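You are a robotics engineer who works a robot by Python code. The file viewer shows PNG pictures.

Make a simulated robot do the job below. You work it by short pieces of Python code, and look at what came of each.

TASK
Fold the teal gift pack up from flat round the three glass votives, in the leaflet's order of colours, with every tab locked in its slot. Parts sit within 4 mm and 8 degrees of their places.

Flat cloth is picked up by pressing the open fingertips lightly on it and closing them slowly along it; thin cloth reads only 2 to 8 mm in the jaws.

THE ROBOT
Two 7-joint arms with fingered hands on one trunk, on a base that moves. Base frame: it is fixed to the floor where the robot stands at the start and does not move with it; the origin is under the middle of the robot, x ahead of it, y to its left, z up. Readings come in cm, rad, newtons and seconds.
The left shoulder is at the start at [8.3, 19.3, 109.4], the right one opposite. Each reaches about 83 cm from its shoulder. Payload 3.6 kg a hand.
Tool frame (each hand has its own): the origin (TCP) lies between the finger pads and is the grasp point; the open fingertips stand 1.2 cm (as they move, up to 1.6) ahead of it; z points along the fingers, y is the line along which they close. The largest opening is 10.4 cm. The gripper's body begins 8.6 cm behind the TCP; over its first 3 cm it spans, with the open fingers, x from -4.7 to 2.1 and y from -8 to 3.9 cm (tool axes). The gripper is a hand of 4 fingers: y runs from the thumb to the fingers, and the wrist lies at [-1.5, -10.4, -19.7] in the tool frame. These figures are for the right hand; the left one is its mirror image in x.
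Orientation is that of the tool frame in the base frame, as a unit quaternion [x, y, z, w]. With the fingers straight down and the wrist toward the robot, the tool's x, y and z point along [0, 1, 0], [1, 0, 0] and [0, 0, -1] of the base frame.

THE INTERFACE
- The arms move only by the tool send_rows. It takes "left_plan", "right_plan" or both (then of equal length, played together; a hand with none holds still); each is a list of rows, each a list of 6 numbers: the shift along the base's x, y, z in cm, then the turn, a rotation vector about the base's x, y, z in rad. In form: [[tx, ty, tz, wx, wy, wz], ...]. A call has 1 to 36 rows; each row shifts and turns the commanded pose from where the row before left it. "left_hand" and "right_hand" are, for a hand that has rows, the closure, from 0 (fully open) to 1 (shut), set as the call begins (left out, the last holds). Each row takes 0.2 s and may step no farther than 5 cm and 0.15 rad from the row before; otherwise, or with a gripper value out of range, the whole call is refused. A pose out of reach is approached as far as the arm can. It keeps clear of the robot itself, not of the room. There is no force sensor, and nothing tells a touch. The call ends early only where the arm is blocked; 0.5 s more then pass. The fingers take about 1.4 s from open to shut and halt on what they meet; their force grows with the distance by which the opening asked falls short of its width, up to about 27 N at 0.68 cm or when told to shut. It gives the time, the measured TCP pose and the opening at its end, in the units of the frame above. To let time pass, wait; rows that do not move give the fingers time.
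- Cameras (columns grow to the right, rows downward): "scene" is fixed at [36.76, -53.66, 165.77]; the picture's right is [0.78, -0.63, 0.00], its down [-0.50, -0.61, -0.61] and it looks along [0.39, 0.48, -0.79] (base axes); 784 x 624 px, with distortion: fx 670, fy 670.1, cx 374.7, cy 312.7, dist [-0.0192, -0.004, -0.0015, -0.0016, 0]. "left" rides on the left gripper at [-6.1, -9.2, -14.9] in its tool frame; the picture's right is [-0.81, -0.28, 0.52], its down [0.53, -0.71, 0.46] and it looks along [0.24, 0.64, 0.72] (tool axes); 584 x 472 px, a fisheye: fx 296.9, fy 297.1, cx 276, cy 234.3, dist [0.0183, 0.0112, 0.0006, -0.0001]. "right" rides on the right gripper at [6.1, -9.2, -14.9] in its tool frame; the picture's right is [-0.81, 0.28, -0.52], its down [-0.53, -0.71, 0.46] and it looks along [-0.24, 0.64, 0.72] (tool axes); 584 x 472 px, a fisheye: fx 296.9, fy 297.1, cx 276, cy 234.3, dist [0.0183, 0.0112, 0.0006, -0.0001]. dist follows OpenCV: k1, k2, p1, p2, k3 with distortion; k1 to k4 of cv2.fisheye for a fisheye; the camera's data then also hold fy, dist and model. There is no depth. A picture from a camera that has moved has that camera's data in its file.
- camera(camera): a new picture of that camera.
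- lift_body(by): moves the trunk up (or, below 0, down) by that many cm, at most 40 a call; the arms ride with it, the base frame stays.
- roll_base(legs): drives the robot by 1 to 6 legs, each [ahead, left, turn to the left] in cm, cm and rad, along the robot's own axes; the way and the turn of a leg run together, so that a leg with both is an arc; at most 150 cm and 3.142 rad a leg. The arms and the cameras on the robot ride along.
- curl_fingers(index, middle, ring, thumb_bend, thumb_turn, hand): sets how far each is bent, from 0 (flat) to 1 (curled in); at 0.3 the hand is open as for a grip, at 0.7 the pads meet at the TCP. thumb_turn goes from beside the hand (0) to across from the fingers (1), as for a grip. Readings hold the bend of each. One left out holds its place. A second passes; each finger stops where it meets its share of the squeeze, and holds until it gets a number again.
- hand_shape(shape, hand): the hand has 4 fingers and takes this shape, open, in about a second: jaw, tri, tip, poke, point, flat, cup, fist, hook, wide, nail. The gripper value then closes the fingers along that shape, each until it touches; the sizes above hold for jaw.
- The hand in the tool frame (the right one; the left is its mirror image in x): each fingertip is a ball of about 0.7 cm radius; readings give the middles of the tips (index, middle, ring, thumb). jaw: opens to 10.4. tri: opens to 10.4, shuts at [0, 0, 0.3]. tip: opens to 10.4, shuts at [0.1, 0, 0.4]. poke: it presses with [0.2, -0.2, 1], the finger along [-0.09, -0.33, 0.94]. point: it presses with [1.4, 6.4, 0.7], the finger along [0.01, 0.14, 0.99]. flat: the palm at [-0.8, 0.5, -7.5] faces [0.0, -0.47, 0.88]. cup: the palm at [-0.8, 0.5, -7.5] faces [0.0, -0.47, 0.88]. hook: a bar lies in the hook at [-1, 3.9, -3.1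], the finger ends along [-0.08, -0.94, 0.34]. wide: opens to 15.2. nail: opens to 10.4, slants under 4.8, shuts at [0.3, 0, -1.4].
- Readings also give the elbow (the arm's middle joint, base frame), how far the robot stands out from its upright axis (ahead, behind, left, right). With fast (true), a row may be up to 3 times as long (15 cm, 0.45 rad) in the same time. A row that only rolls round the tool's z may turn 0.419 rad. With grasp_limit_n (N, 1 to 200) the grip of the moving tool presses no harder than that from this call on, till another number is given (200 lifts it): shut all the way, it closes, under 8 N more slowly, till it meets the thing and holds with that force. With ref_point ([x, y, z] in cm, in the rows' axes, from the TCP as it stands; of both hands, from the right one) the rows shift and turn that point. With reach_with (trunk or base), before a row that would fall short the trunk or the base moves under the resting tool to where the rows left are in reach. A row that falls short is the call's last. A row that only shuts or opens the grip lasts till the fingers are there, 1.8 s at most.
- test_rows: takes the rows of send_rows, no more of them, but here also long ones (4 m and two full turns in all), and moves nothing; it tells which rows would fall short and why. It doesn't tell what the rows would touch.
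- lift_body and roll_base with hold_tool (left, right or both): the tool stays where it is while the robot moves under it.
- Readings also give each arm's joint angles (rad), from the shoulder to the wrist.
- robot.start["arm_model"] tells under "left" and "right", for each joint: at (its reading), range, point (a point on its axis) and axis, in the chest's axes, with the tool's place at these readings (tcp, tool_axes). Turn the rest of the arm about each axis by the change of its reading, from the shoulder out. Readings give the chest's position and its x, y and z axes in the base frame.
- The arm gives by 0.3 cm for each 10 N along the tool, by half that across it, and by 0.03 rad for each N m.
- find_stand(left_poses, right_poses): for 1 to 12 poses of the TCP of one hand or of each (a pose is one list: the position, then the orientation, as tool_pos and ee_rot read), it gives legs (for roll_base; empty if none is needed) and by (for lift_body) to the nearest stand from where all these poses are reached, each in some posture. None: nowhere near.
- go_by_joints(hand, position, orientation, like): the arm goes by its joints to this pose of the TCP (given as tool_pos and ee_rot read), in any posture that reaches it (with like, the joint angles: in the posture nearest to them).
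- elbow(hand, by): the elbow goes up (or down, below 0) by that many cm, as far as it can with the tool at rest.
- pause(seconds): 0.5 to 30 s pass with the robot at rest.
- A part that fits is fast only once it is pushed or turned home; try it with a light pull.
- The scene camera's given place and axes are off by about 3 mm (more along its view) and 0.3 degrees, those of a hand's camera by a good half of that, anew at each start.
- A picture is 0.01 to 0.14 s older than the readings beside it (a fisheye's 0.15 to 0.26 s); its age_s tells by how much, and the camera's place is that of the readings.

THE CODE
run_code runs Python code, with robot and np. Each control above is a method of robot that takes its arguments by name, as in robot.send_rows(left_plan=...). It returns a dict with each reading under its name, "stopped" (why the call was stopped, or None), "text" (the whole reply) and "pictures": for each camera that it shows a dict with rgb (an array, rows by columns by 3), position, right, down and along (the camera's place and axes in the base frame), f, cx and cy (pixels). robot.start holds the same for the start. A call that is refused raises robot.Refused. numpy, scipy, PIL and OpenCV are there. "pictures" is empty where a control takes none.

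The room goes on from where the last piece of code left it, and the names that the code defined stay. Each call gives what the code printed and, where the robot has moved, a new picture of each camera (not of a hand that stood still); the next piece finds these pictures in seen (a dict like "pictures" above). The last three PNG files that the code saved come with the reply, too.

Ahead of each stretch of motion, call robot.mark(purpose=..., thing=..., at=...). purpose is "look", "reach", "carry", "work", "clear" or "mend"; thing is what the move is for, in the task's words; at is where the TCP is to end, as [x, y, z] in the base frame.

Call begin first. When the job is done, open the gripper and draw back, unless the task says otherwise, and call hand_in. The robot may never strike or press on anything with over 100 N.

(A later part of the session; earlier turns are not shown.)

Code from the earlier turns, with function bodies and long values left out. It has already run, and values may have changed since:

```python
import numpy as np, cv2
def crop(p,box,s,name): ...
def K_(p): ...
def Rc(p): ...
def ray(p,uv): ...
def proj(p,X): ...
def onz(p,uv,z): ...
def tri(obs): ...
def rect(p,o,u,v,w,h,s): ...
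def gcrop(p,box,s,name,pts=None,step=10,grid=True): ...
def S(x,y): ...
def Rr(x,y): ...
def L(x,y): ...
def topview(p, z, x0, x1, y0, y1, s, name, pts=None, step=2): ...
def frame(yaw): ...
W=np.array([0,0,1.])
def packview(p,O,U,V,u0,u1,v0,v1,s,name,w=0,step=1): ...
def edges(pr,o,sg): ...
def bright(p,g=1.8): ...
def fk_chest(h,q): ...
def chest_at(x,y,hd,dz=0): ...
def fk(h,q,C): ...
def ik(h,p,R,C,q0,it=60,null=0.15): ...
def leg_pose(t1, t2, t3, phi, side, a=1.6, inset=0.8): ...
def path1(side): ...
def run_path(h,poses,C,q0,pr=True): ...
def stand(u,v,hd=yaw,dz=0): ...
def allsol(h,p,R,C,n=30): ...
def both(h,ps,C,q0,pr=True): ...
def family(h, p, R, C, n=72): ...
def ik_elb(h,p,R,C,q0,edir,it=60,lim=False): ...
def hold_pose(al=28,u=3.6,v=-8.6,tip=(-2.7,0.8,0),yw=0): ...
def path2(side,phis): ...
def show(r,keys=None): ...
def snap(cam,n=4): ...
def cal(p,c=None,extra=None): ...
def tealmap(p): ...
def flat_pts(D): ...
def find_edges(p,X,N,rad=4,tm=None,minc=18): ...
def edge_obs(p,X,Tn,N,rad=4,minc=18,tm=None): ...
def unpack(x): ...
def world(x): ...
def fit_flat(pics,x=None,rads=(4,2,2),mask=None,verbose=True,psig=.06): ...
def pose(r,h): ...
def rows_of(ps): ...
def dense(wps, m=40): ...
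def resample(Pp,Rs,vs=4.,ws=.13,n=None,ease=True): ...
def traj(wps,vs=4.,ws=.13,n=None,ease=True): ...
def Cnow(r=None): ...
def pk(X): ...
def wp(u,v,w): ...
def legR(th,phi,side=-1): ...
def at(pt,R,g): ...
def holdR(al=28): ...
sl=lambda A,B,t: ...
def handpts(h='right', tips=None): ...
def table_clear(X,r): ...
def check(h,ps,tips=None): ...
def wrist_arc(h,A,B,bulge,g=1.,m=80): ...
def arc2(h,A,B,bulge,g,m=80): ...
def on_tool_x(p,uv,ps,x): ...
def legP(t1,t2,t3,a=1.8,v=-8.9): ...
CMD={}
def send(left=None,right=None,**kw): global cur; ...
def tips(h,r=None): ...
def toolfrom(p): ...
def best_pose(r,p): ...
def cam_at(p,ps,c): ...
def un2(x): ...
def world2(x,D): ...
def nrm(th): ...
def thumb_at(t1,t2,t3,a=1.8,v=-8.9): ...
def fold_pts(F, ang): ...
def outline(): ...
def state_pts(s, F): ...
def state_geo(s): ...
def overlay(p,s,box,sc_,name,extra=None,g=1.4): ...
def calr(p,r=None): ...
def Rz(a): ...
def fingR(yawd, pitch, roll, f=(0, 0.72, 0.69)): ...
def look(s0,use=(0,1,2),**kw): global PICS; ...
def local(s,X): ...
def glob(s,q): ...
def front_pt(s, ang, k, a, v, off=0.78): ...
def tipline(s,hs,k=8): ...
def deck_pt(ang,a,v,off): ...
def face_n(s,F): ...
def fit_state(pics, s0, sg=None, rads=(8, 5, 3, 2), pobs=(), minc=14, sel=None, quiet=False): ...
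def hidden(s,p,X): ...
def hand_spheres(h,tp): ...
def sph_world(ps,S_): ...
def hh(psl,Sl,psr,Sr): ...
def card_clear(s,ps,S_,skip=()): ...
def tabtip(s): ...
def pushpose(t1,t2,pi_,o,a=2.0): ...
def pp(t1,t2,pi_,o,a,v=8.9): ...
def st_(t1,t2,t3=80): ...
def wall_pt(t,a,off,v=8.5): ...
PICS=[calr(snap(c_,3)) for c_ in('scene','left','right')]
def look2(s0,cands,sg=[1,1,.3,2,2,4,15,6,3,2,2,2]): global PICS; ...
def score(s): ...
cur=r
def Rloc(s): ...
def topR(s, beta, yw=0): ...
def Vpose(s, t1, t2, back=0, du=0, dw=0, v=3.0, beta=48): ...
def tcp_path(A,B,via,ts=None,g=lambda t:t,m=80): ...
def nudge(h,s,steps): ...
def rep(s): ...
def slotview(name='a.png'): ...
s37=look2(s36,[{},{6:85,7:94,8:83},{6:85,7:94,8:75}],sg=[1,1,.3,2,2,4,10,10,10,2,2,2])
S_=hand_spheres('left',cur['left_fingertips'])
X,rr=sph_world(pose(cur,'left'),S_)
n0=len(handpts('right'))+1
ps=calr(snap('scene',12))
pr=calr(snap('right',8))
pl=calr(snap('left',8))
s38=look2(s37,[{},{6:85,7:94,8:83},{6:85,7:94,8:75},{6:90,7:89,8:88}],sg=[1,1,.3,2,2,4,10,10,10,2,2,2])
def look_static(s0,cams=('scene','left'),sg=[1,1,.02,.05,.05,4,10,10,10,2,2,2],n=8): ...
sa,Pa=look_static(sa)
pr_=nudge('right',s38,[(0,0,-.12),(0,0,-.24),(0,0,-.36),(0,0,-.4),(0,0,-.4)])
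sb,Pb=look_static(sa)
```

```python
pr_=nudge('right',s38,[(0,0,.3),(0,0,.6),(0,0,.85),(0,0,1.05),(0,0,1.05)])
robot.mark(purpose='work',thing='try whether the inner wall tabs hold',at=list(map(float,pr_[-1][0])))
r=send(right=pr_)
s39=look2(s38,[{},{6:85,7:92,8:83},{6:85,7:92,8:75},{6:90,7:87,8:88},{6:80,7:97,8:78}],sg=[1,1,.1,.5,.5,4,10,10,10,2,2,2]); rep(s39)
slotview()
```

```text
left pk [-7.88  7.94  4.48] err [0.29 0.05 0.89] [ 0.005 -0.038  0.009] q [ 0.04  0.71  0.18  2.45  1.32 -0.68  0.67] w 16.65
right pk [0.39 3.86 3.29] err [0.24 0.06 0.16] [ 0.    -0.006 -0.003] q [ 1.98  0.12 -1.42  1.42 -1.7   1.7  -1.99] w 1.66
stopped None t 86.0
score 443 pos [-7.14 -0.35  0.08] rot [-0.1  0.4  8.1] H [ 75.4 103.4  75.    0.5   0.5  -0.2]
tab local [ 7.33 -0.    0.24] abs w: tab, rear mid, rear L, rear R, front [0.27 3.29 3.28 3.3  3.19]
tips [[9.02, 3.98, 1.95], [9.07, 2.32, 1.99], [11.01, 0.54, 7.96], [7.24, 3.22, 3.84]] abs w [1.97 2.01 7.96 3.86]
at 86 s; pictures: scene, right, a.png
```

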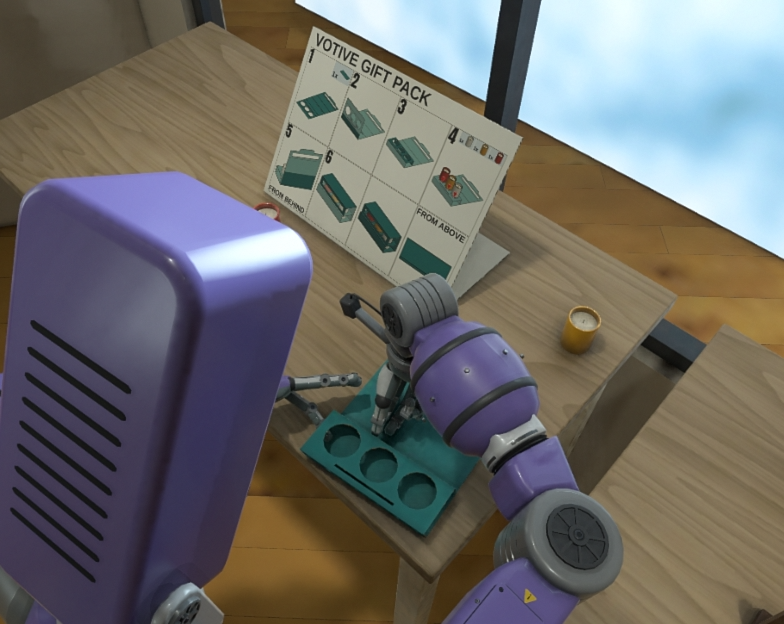

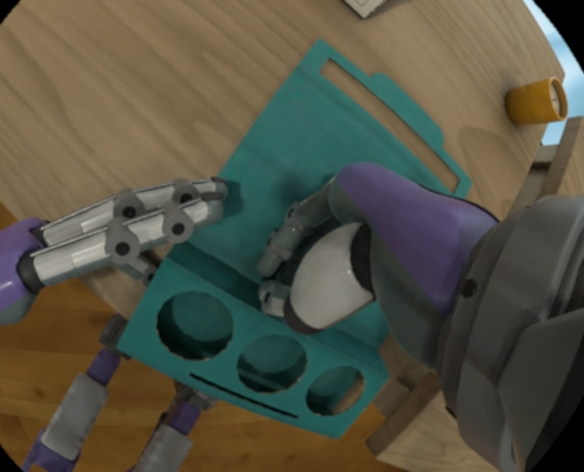

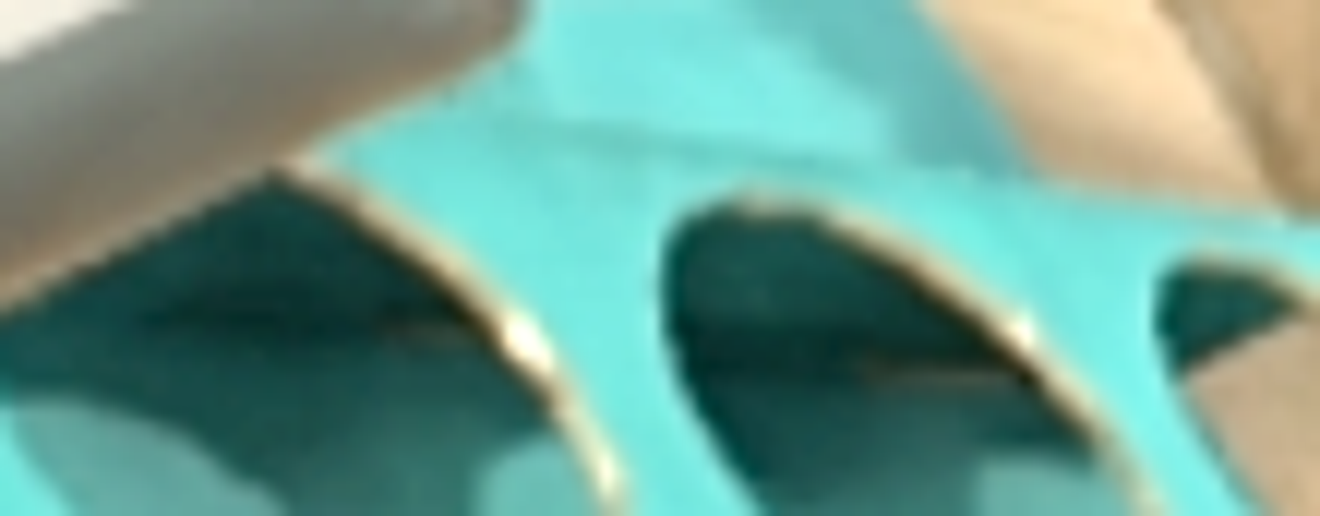

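```python
s=s39
Rg=topR(s,11); pg=glob(s,(3.4,0,2.65))
P0=CMD['right']
wps=[P0,(P0[0]+np.array([0.2,0,2.6]),P0[1]),(glob(s,(3.9,0.6,6.6)),topR(s,18)),(glob(s,(3.45,0,4.6)),Rg),(pg,Rg)]
pr_=traj(wps,vs=1.6,ws=.11)
print(len(pr_)); 
for p,R in pr_: print(local(s,p).round(2), local(s,p+R@np.array([0,5.9,.4])).round(1), local(s,p+R@np.array([0,-6,.2])).round(1))
print(robot.test_rows(right_plan=rows_of(pr_))['text'])
```

```text
11
[7.79 3.08 3.11] [12.   3.1 -1. ] [3.1 3.1 6.9]
[7.87 3.06 4.  ] [12.1  3.1 -0.1] [3.2 3.1 7.7]
[7.96 3.03 5.48] [12.2  3.   1.3] [3.3 3.  9.2]
[7.53 2.81 6.11] [12.1  2.8  2.3] [2.5 2.8 9.4]
[6.33 2.17 6.4 ] [11.2  2.2  3.1] [1.  2.2 9.2]
[5.05 1.43 6.55] [10.2  1.4  3.7] [-0.5  1.4  8.9]
[3.99 0.69 6.6 ] [9.4 0.7 4.3] [-1.7  0.7  8.4]
[3.57 0.14 5.68] [9.2 0.1 3.9] [-2.3  0.1  6.9]
[ 3.43 -0.    4.21] [ 9.1 -0.   2.7] [-2.5 -0.   5.2]
[ 3.41 -0.    3.17] [ 9.1 -0.   1.7] [-2.5 -0.   4.1]
[ 3.4  -0.    2.65] [ 9.1 -0.   1.1] [-2.5 -0.   3.6]
every row is in reach
right fingertips at the last pose, as now bent (base frame): [[62.6, -24.0, 84.1], [63.1, -25.6, 84.2], [62.4, -27.6, 90.3], [60.4, -25.4, 84.9]]
at 86 s; pictures: scene
```

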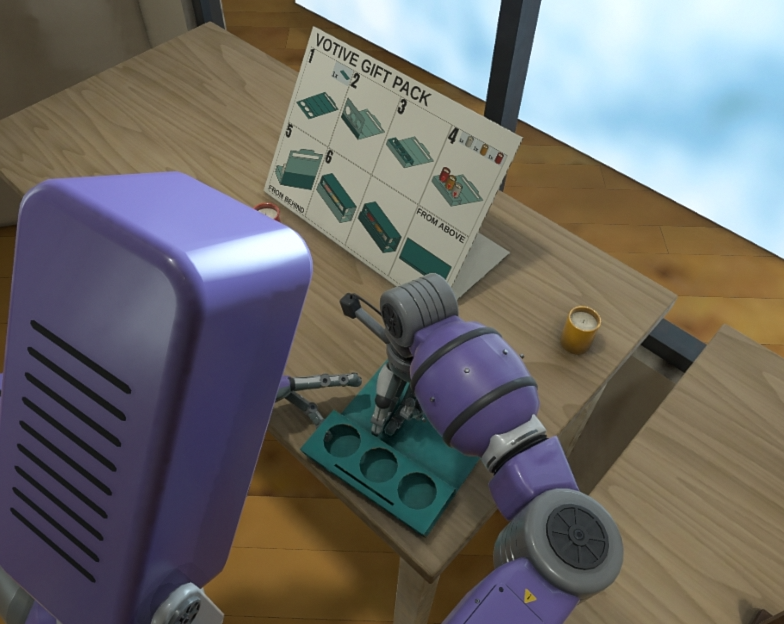

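```python
Rg=topR(s,8); pg=glob(s,(3.35,0,2.5))
wps=[P0,(P0[0]+np.array([0.2,0,2.6]),P0[1]),(glob(s,(3.9,0.6,6.6)),topR(s,16)),(glob(s,(3.4,0,4.6)),Rg),(pg,Rg)]
pr_=traj(wps,vs=1.6,ws=.11)
robot.mark(purpose='reach',thing='tray of the gift pack, to square it',at=list(map(float,pg)))
r=send(right=pr_,right_hand=0.03)
s40=look(s39,sg=[1,1,.1,.5,.5,4,10,10,10,2,2,2]); rep(s40); print(r['right_fingertips'])
```

```text
left pk [-7.89  7.93  4.48] err [0.28 0.04 0.89] [ 0.005 -0.038  0.009] q [ 0.04  0.71  0.18  2.45  1.32 -0.68  0.67] w 16.65
right pk [-3.69  0.16  2.86] err [0.12 0.03 0.3 ] [-0.002 -0.001 -0.   ] q [ 2.05  0.36 -1.61  2.18 -2.18  1.62 -1.46] w 10.04
stopped None t 88.7
[98, 93, 134] med 0.28 pos [-7.42 -0.3   0.08] rot [0.2 0.1 7.6] H [ 76.   86.  123.4  -0.4   1.1  -0. ]
tab local [ 5.3  -0.    2.34] abs w: tab, rear mid, rear L, rear R, front [2.41 5.44 5.47 5.41 3.2 ]
tips [[9.37, 0.9, 1.73], [9.36, -0.81, 1.58], [3.83, -2.55, 8.36], [-1.99, -0.06, 3.37]] abs w [1.81 1.65 8.43 3.45]
[[0.89, 5.72, 0.22], [-0.82, 5.72, 0.38], [-2.55, -0.75, -5.51], [0.02, -5.77, 0.25]]
at 89 s; pictures: scene, right
```

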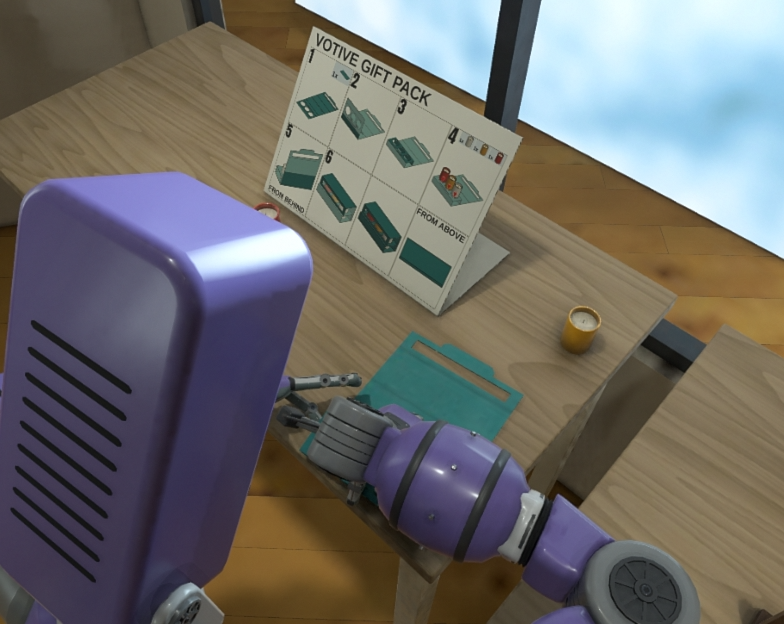

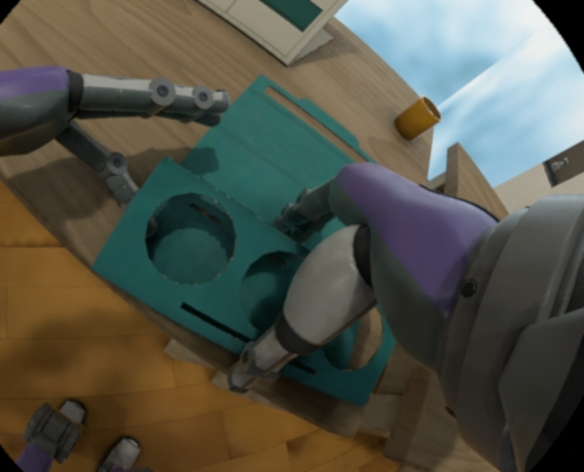

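```python
s40=look2(s40,[{8:80},{8:70},{8:90},{8:80,7:80},{8:80,6:82,7:80}],sg=[1,1,.1,.5,.5,4,10,10,10,2,2,2]); rep(s40)
pr=calr(snap('right',10)); pl=calr(snap('left',10))
gcrop(bright(pr,2.),(80,130,330,340),5,'a.png',grid=False)
gcrop(bright(pl,1.6),(150,150,440,345),4,'b.png',grid=False)
overlay(pl,s40,(150,150,440,345),4,'c.png',g=1.6)
```

```text
score 317 pos [-7.42 -0.3   0.08] rot [ 0.2 -0.1  7.6] H [ 76.1  86.  103.3  -0.9   1.5  -0.1]
tab local [ 6.4  -0.    2.22] abs w: tab, rear mid, rear L, rear R, front [2.32 5.44 5.47 5.41 3.19]
tips [[9.38, 0.9, 1.71], [9.37, -0.81, 1.56], [3.86, -2.54, 8.35], [-1.98, -0.06, 3.38]] abs w [1.81 1.65 8.43 3.45]
at 89 s; pictures: a.png, b.png, c.png
```

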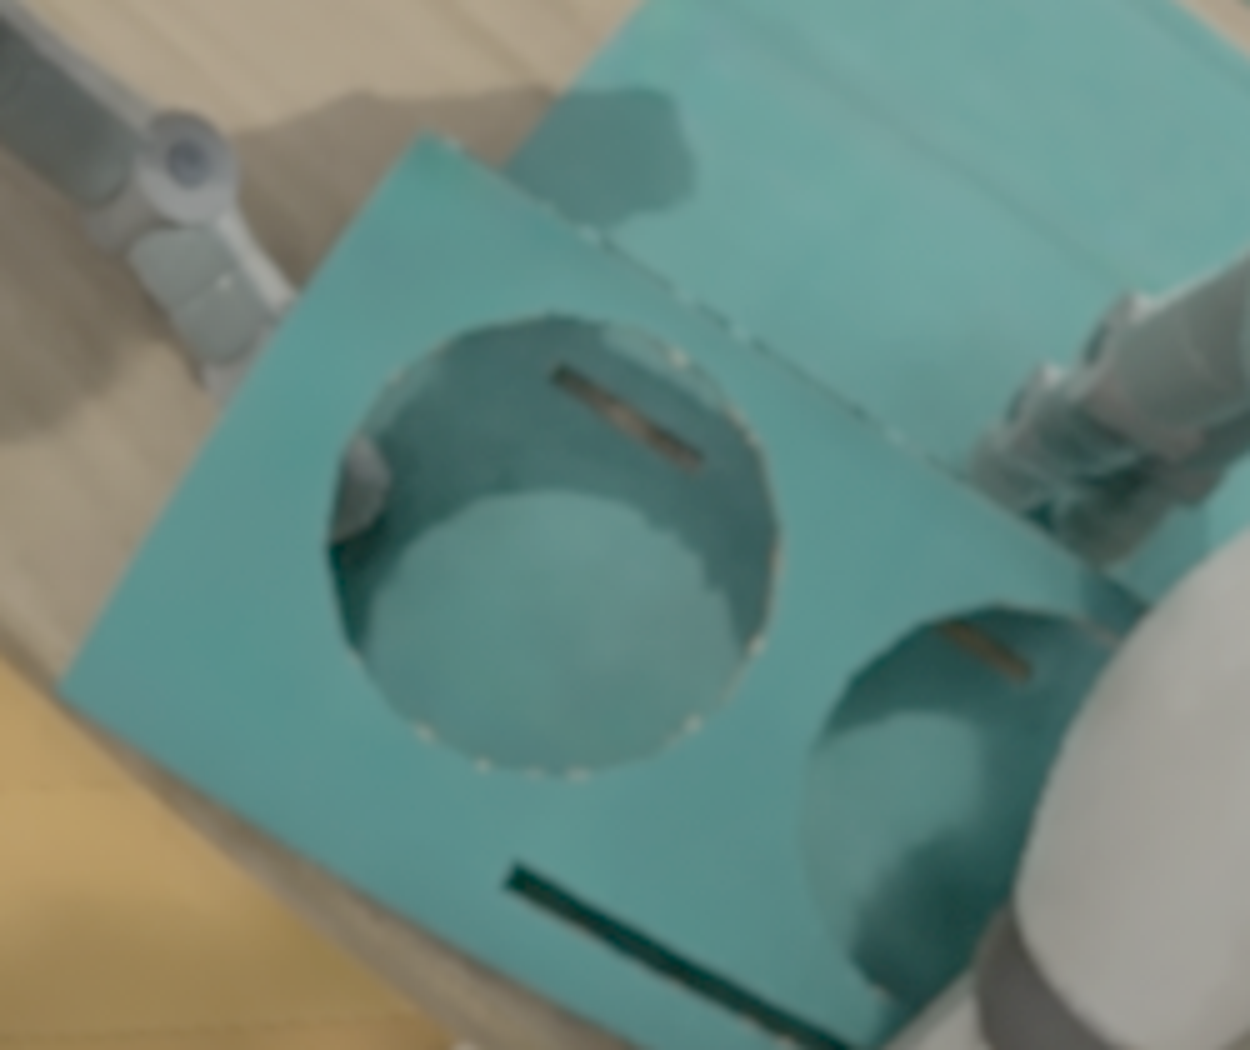

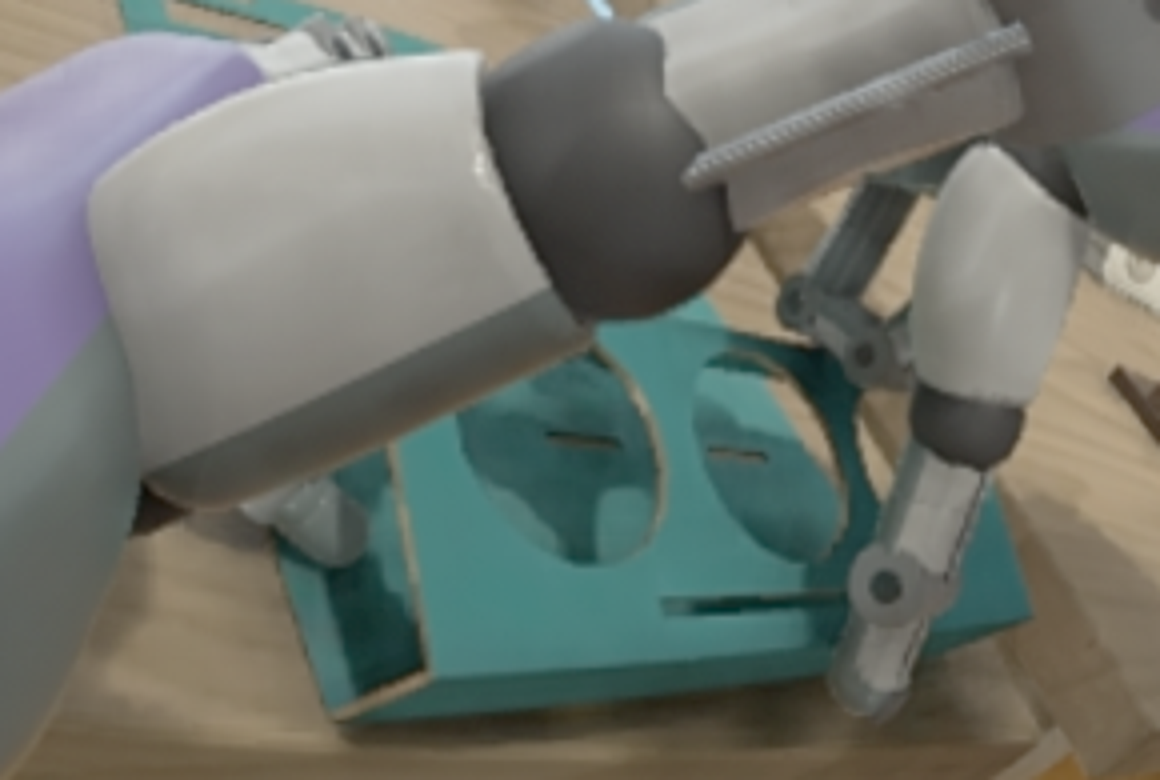

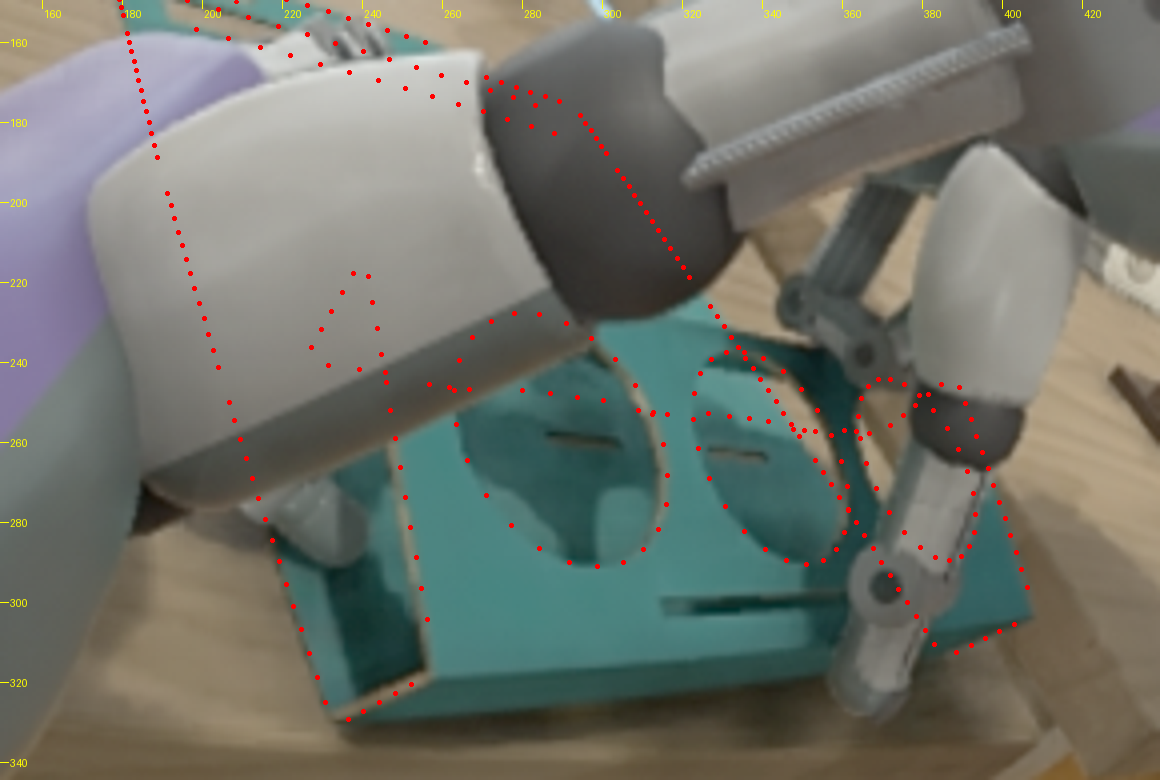

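```python
s=s40.copy(); s[8]=76; s[3:5]=0; s[2]=0
P0=CMD['right']; Rg=topR(s,0); pg=glob(s,(3.6,-0.2,1.7))
L0=CMD['left']; RL=L0[1]; gl=np.array([4.2,3.1,0.6])
print('unloaded tip at cmd',local(s,L0[0]+RL@gl).round(2))
def Lp(q,R=None): 
    R=RL if R is None else R
    return at(glob(s,q),R,gl)
RL2=Rz(-10)@RL
wl=[L0,Lp((3.7,9.0,1.4)),Lp((4.0,10.6,1.9)),Lp((4.8,11.4,3.9),sl(RL,RL2,.5) if False else Rz(-5)@RL),Lp((5.5,10.7,5.9),RL2),Lp((5.7,9.0,5.9),RL2)]
pl_=traj(wl,vs=1.3,ws=.1); n=len(pl_)-1
pr_=traj([P0,(pg,Rg)],n=5)
pr_=pr_+[pr_[-1]]*(n+2-5); pl_=[pl_[0]]*2+pl_
print(len(pl_),len(pr_))
print(robot.test_rows(left_plan=rows_of(pl_),right_plan=rows_of(pr_))['text'])
for p,R in pl_: print(local(s,p+R@gl).round(1), local(s,p+R@np.array([1.12,10.56,-1.94])).round(1))
```

```text
unloaded tip at cmd [ 3.55  9.14 -0.46]
13 13
every row is in reach
left fingertips at the last pose, as now bent (base frame): [[67.7, -15.4, 94.2], [68.5, -15.1, 91.8], [60.7, -16.2, 88.4], [53.6, -13.7, 105.5]]
right fingertips at the last pose, as now bent (base frame): [[66.6, -23.1, 83.5], [67.1, -24.8, 83.4], [61.3, -28.0, 89.3], [55.7, -26.9, 83.6]]
[ 3.6  9.1 -0.5] [11.1  9.4  3.4]
[ 3.6  9.1 -0.5] [11.1  9.4  3.4]
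[ 3.6  9.1 -0.5] [11.1  9.4  3.4]
[3.6 9.1 0.2] [11.1  9.3  4.1]
[3.7 9.  1.4] [11.2  9.3  5.2]
[ 3.9 10.   1.7] [11.4 10.3  5.6]
[ 4.2 10.9  2.3] [11.7 11.   6.1]
[ 4.6 11.4  3.2] [12.1 11.2  7.1]
[ 4.9 11.3  4.3] [12.4 10.8  8.2]
[ 5.2 11.   5.4] [12.7 10.2  9.3]
[ 5.6 10.2  5.9] [13.1  9.2  9.8]
[5.7 9.4 5.9] [13.1  8.4  9.8]
[5.7 9.  5.9] [13.2  8.   9.8]
at 89 s; pictures: scene
```

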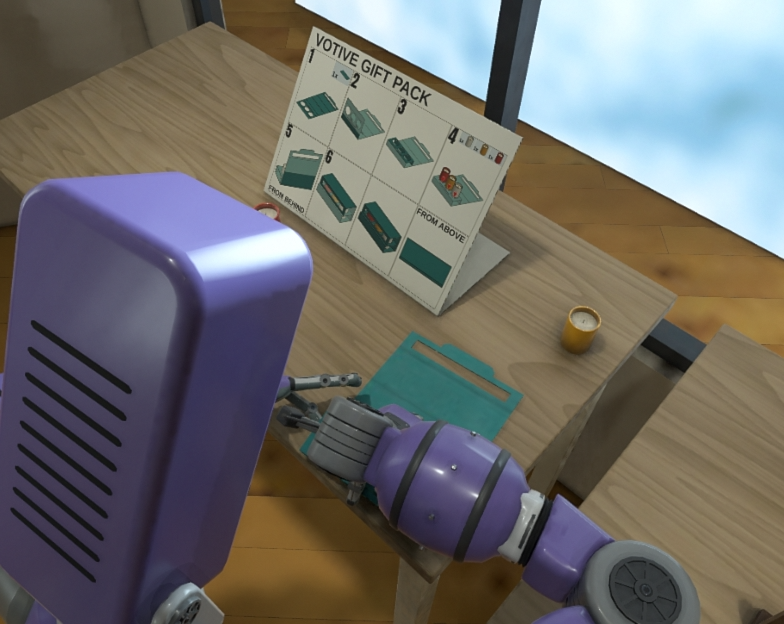

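```python
robot.mark(purpose='mend',thing='deck and inner wall, to put the tabs into the base slots',at=list(map(float,pl_[-1][0])))
r=send(left=pl_,right=pr_)
s41=look2(s,[{},{7:92},{6:82,7:86},{6:88,7:80},{6:94,7:74}],sg=[1,1,.1,.5,.5,4,10,10,3,2,2,2]); rep(s41)
print(local(s41,tips('left')).round(2), r['left_fingertips'])
overlay(PICS[1],s41,(150,170,440,380),4,'c.png',g=1.6)
```

```text
left pk [-6.26  8.63 10.11] err [-0.05  0.04  0.15] [ 0.003  0.    -0.004] q [ 0.3   0.94  0.19  2.38  1.64 -0.81  0.68] w 16.65
right pk [-3.8  -0.04  1.83] err [ 0.03 -0.02  0.13] [-0.002 -0.003  0.002] q [ 2.04  0.35 -1.69  2.27 -2.39  1.67 -1.35] w 10.01
stopped None t 91.5
score 313 pos [-7.41 -0.3   0.14] rot [0.3 0.2 7.6] H [82.1 88.  88.3 -1.3  2.6 -0.8]
tab local [7.35 0.   1.36] abs w: tab, rear mid, rear L, rear R, front [1.47 4.55 4.6  4.5  3.32]
tips [[9.33, 0.68, 1.51], [9.33, -1.03, 1.37], [2.83, -2.72, 7.23], [-2.16, -0.21, 1.42]] abs w [1.62 1.47 7.35 1.57]
[[12.18  7.81 12.11]
 [13.06  8.01  9.78]
 [ 5.28  9.27  5.89]
 [-0.99 13.2  23.39]] [[-1.17, 9.78, -2.53], [1.12, 10.56, -1.94], [4.24, 2.72, 0.51], [-10.79, -4.31, -8.76]]
at 92 s; pictures: scene, right, left, c.png
```

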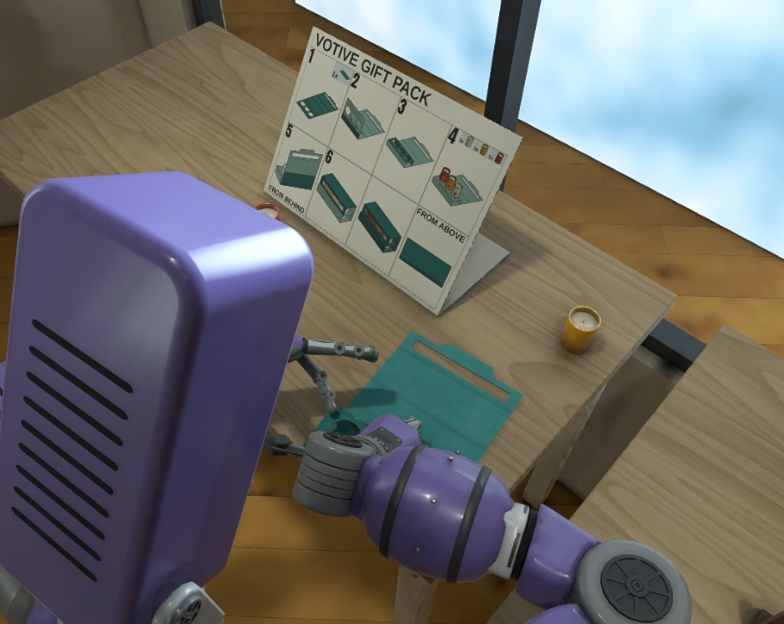

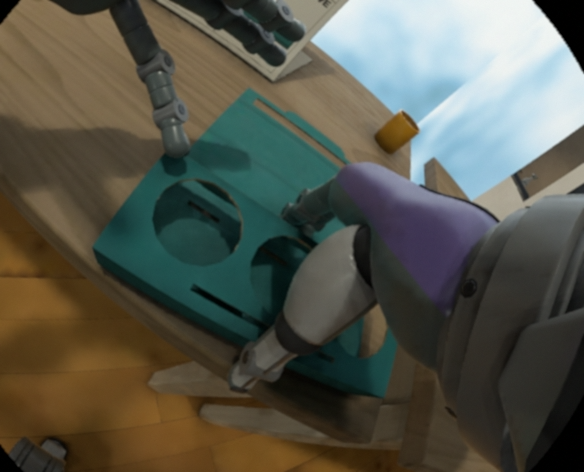

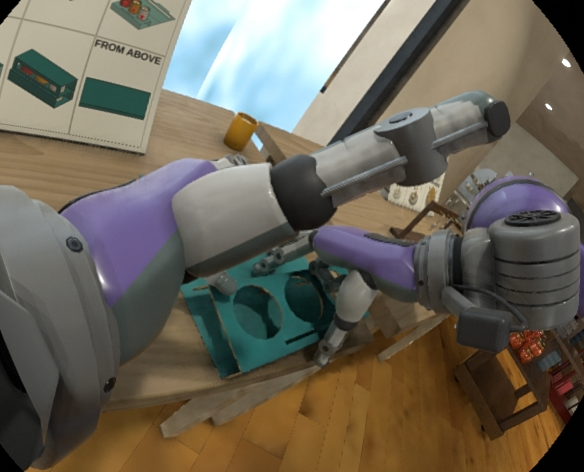

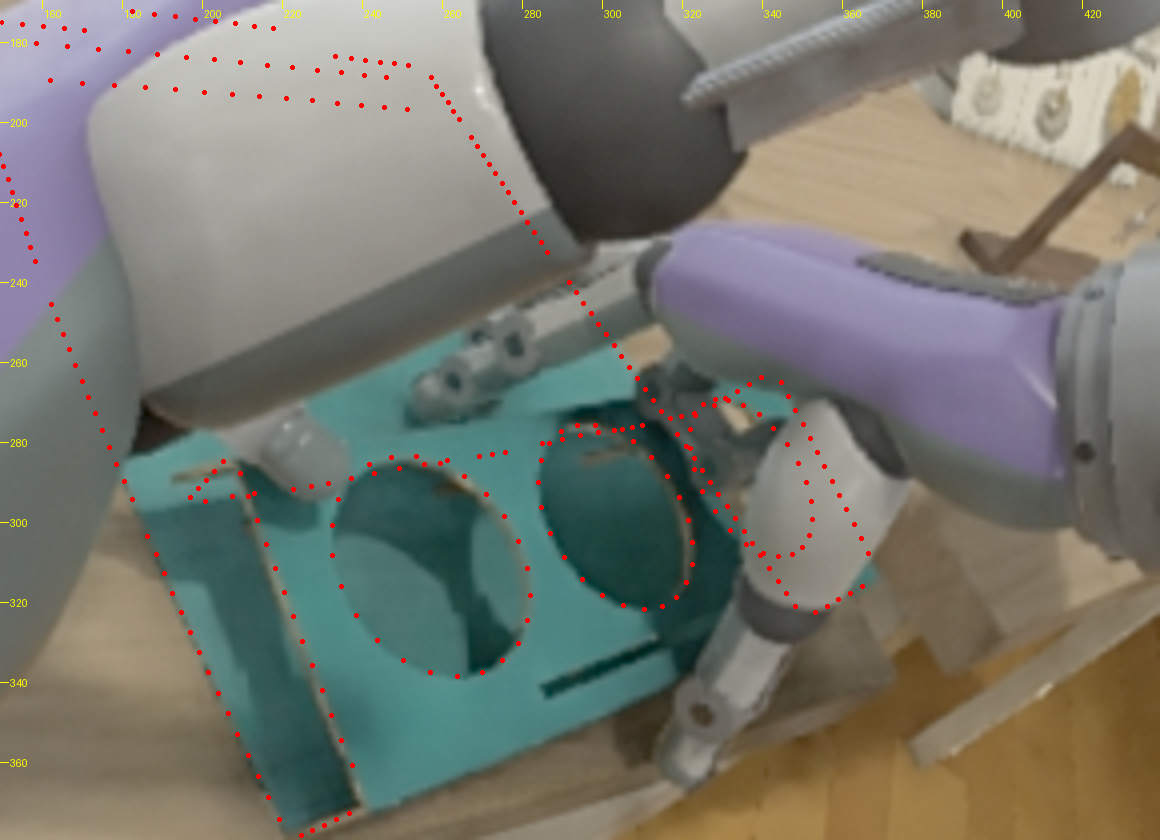

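```python
pl=calr(snap('left',10)); pr=calr(snap('right',10))
s=s41.copy(); s[8]=76
gcrop(bright(pl,1.6),(175,265,285,320),11,'a.png',pts=state_pts(s,np.array([[-13.43,9.81],[-10.48,9.81],[-12,9.81],[-13.62,6],[-13.62,0]]))-.1*W)
gcrop(bright(pr,2.),(140,165,300,290),7,'b.png',pts=state_pts(s,np.array([[-13.43,8],[-13.43,4],[-13.62,7],[-13.62,5],[-13.62,0],[7.05,7.3],[7.5,7.3],[7.05,4.7],[7.5,4.7]]))-.0*W)
print(local(s,pl['position']),local(s,pr['position']))
```

```text
[-3.773 22.117 21.657] [-5.794  6.224 16.7  ]
at 92 s; pictures: a.png, b.png
```

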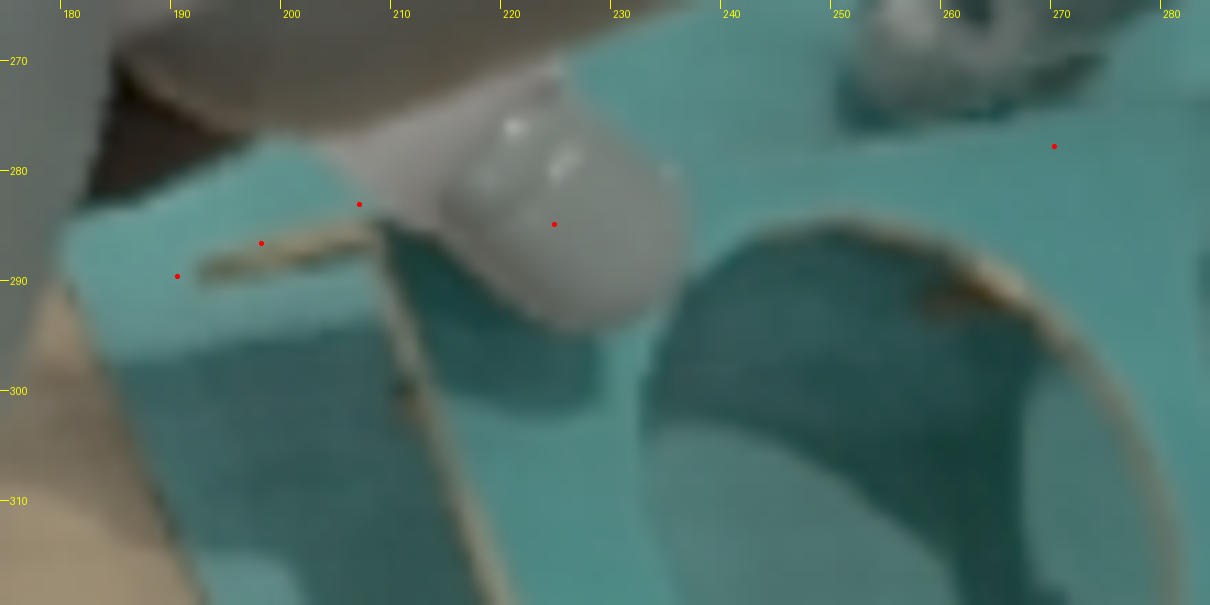

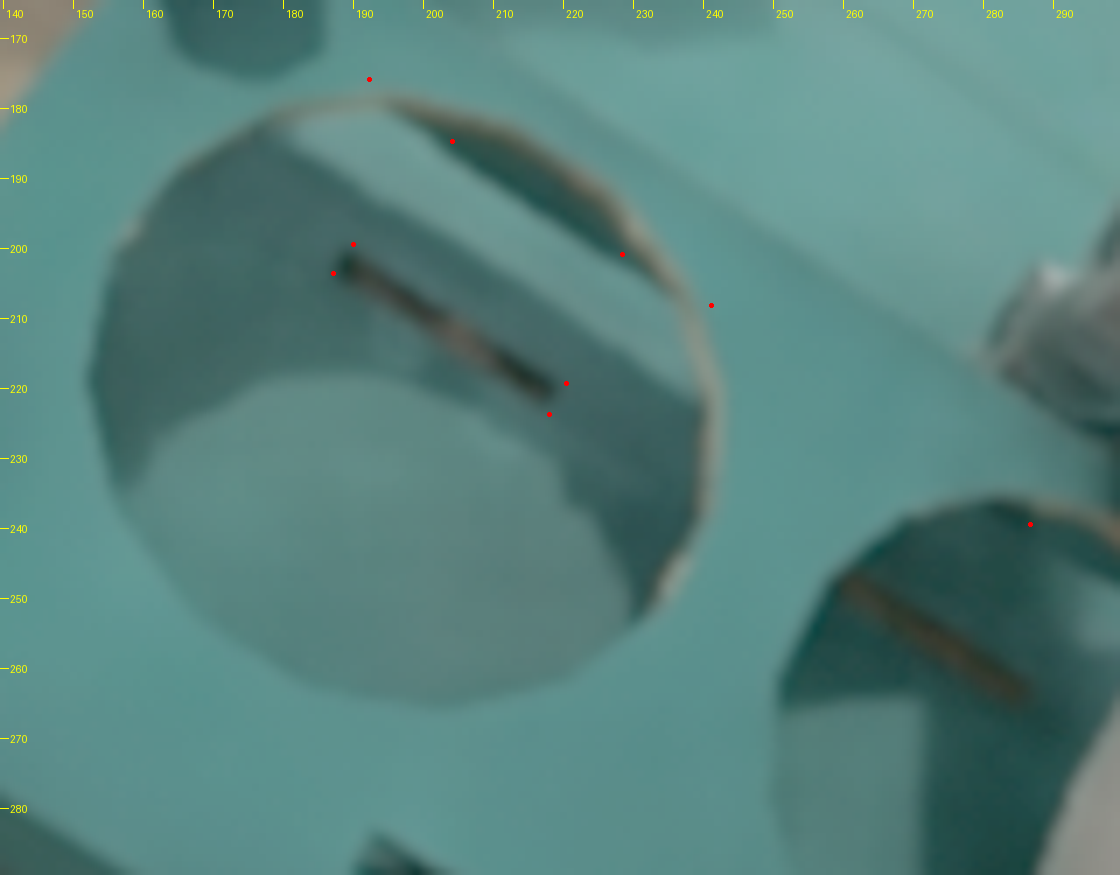

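```python
s=s41.copy(); s[8]=78; s[2:5]=0
gl=np.array(cur['left_fingertips'][2]); L0=CMD['left']; print(local(s,L0[0]+L0[1]@gl))
wl=[L0,Lp((5.85,8.9,5.05),RL2),Lp((6.15,8.85,4.1),RL2),Lp((6.3,8.85,3.6),RL2)]
pl_=traj(wl,vs=.6,ws=.1); print(len(pl_))
robot.mark(purpose='work',thing='deck down, inner wall tabs onto the base',at=list(map(float,pl_[-1][0])))
r=send(left=pl_)
s42=look2(s,[{6:88,7:91},{6:82,7:97},{6:94,7:85}],sg=[1,1,.1,.5,.5,4,10,10,1,2,2,2]); rep(s42)
print(local(s42,tips('left'))[2].round(2), r['left_fingertips'][2])
def views():
    global pl,pr
    pl=calr(snap('left',10)); pr=calr(snap('right',10))
    gcrop(bright(pl,1.6),(170,255,350,375),6,'a.png',grid=False)
    gcrop(bright(pr,2.2),(140,165,300,290),7,'b.png',grid=False)
views()
```

```text
[5.352 9.195 5.902]
7
left pk [-5.17  8.53  7.9 ] err [0.06 0.16 0.24] [ 0.006 -0.005 -0.002] q [ 0.33  0.91  0.11  2.32  1.62 -0.79  0.62] w 16.65
right pk [-3.83 -0.03  1.81] err [ 0.   -0.    0.11] [-0.002 -0.003  0.002] q [ 2.03  0.35 -1.69  2.27 -2.39  1.67 -1.35] w 10.01
stopped None t 93.1
score 333 pos [-7.42 -0.35  0.05] rot [-0.   0.4  7.7] H [87.3 92.2 73.7 -0.4  2.4 -1.5]
tab local [ 8.03 -0.    0.27] abs w: tab, rear mid, rear L, rear R, front [0.26 3.27 3.27 3.27 3.26]
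tips [[9.31, 0.73, 1.63], [9.31, -0.98, 1.47], [2.79, -2.7, 7.3], [-2.18, -0.15, 1.48]] abs w [1.6  1.45 7.33 1.55]
[6.03 8.7  4.04] [3.89, 2.47, 0.83]
at 93 s; pictures: scene, left, a.png, b.png
```

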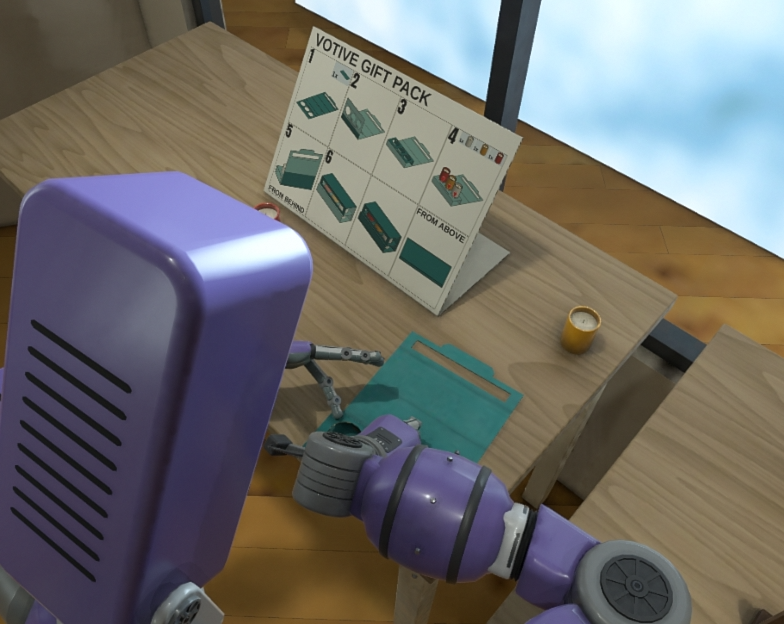

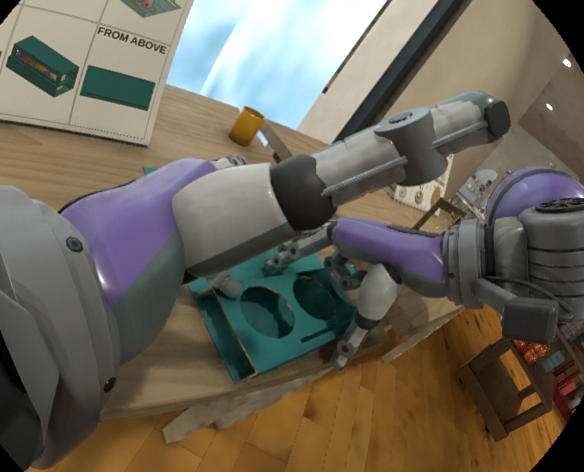

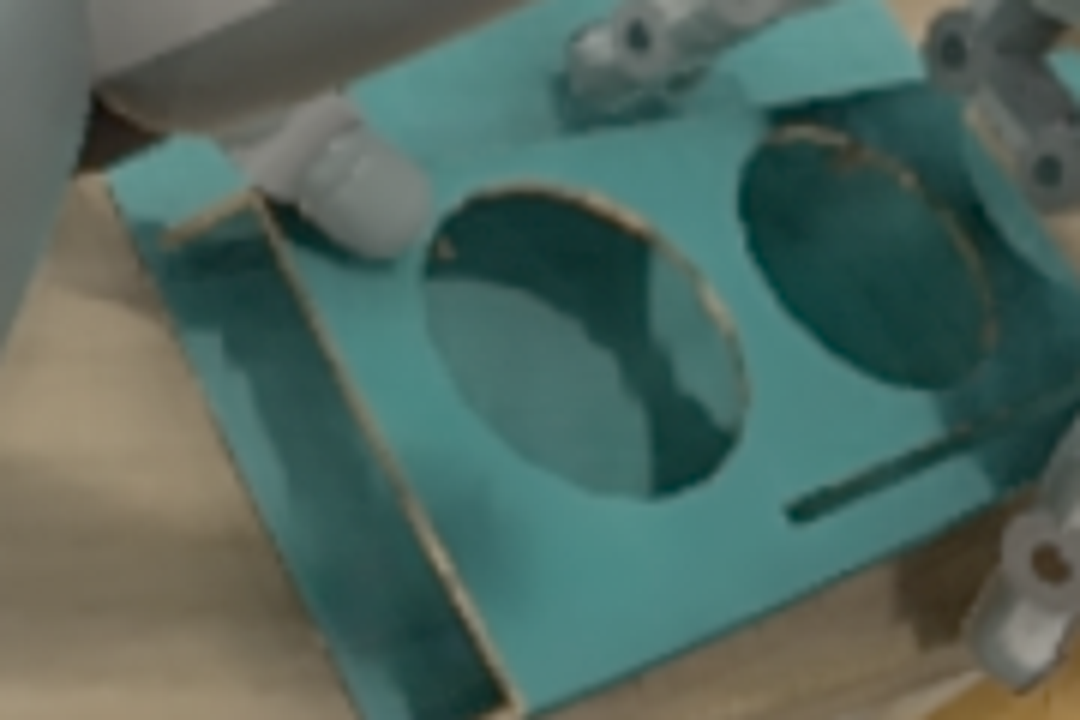

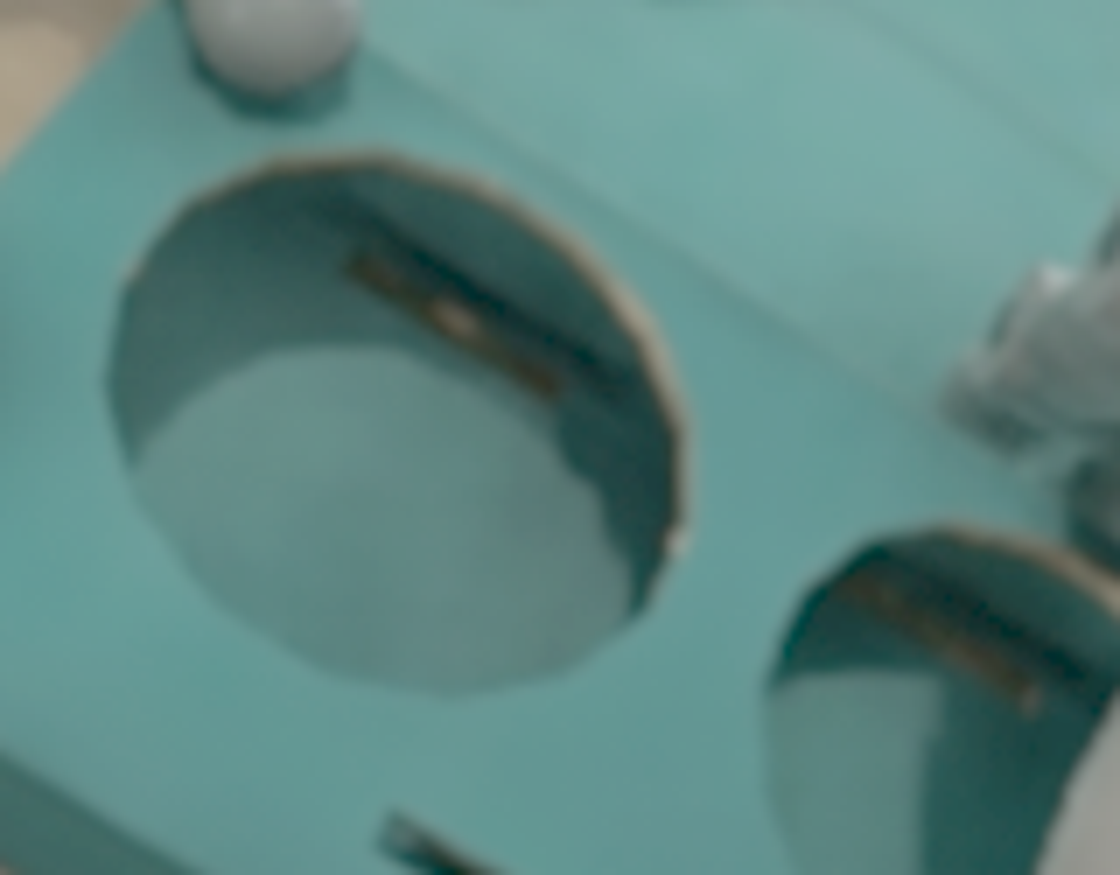

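```python
P0=CMD['right']
robot.mark(purpose='work',thing='inner wall tabs into the base slots',at=list(map(float,P0[0])))
r=send(right=[P0,P0],right_hand=0.30,grasp_limit_n=15)
s43=look2(s42,[{8:88},{8:80}],sg=[1,1,.1,.5,.5,4,10,10,5,2,2,2]); rep(s43)
print(local(s43,tips('left'))[2].round(2), r['left_fingertips'][2], r['right_fingertips'])
views()
```

```text
left pk [-5.15  8.52  7.9 ] err [0.07 0.15 0.24] [-0.    -0.011 -0.001] q [ 0.33  0.9   0.11  2.32  1.62 -0.79  0.61] w 16.65
right pk [-3.75 -0.09  1.74] err [ 0.08 -0.07  0.04] [-0.001 -0.002  0.002] q [ 2.03  0.35 -1.69  2.27 -2.39  1.67 -1.36] w 7.41
stopped None t 94.4
score 331 pos [-7.25 -0.48  0.1 ] rot [0.  0.2 8.5] H [88.9 90.4 88.6 -0.8  2.6 -1.7]
tab local [7.32 0.   0.16] abs w: tab, rear mid, rear L, rear R, front [0.24 3.38 3.38 3.37 3.31]
tips [[7.84, 0.68, 1.28], [7.94, -0.99, 1.32], [2.84, -2.68, 7.82], [-0.6, -0.18, 1.24]] abs w [1.36 1.4  7.91 1.35]
[6.08 8.87 4.1 ] [3.82, 2.45, 0.65] [[0.87, 4.31, 0.38], [-0.8, 4.43, 0.35], [-2.57, -0.62, -6.17], [-0.1, -4.12, 0.39]]
at 94 s; pictures: scene, right, a.png, b.png
```

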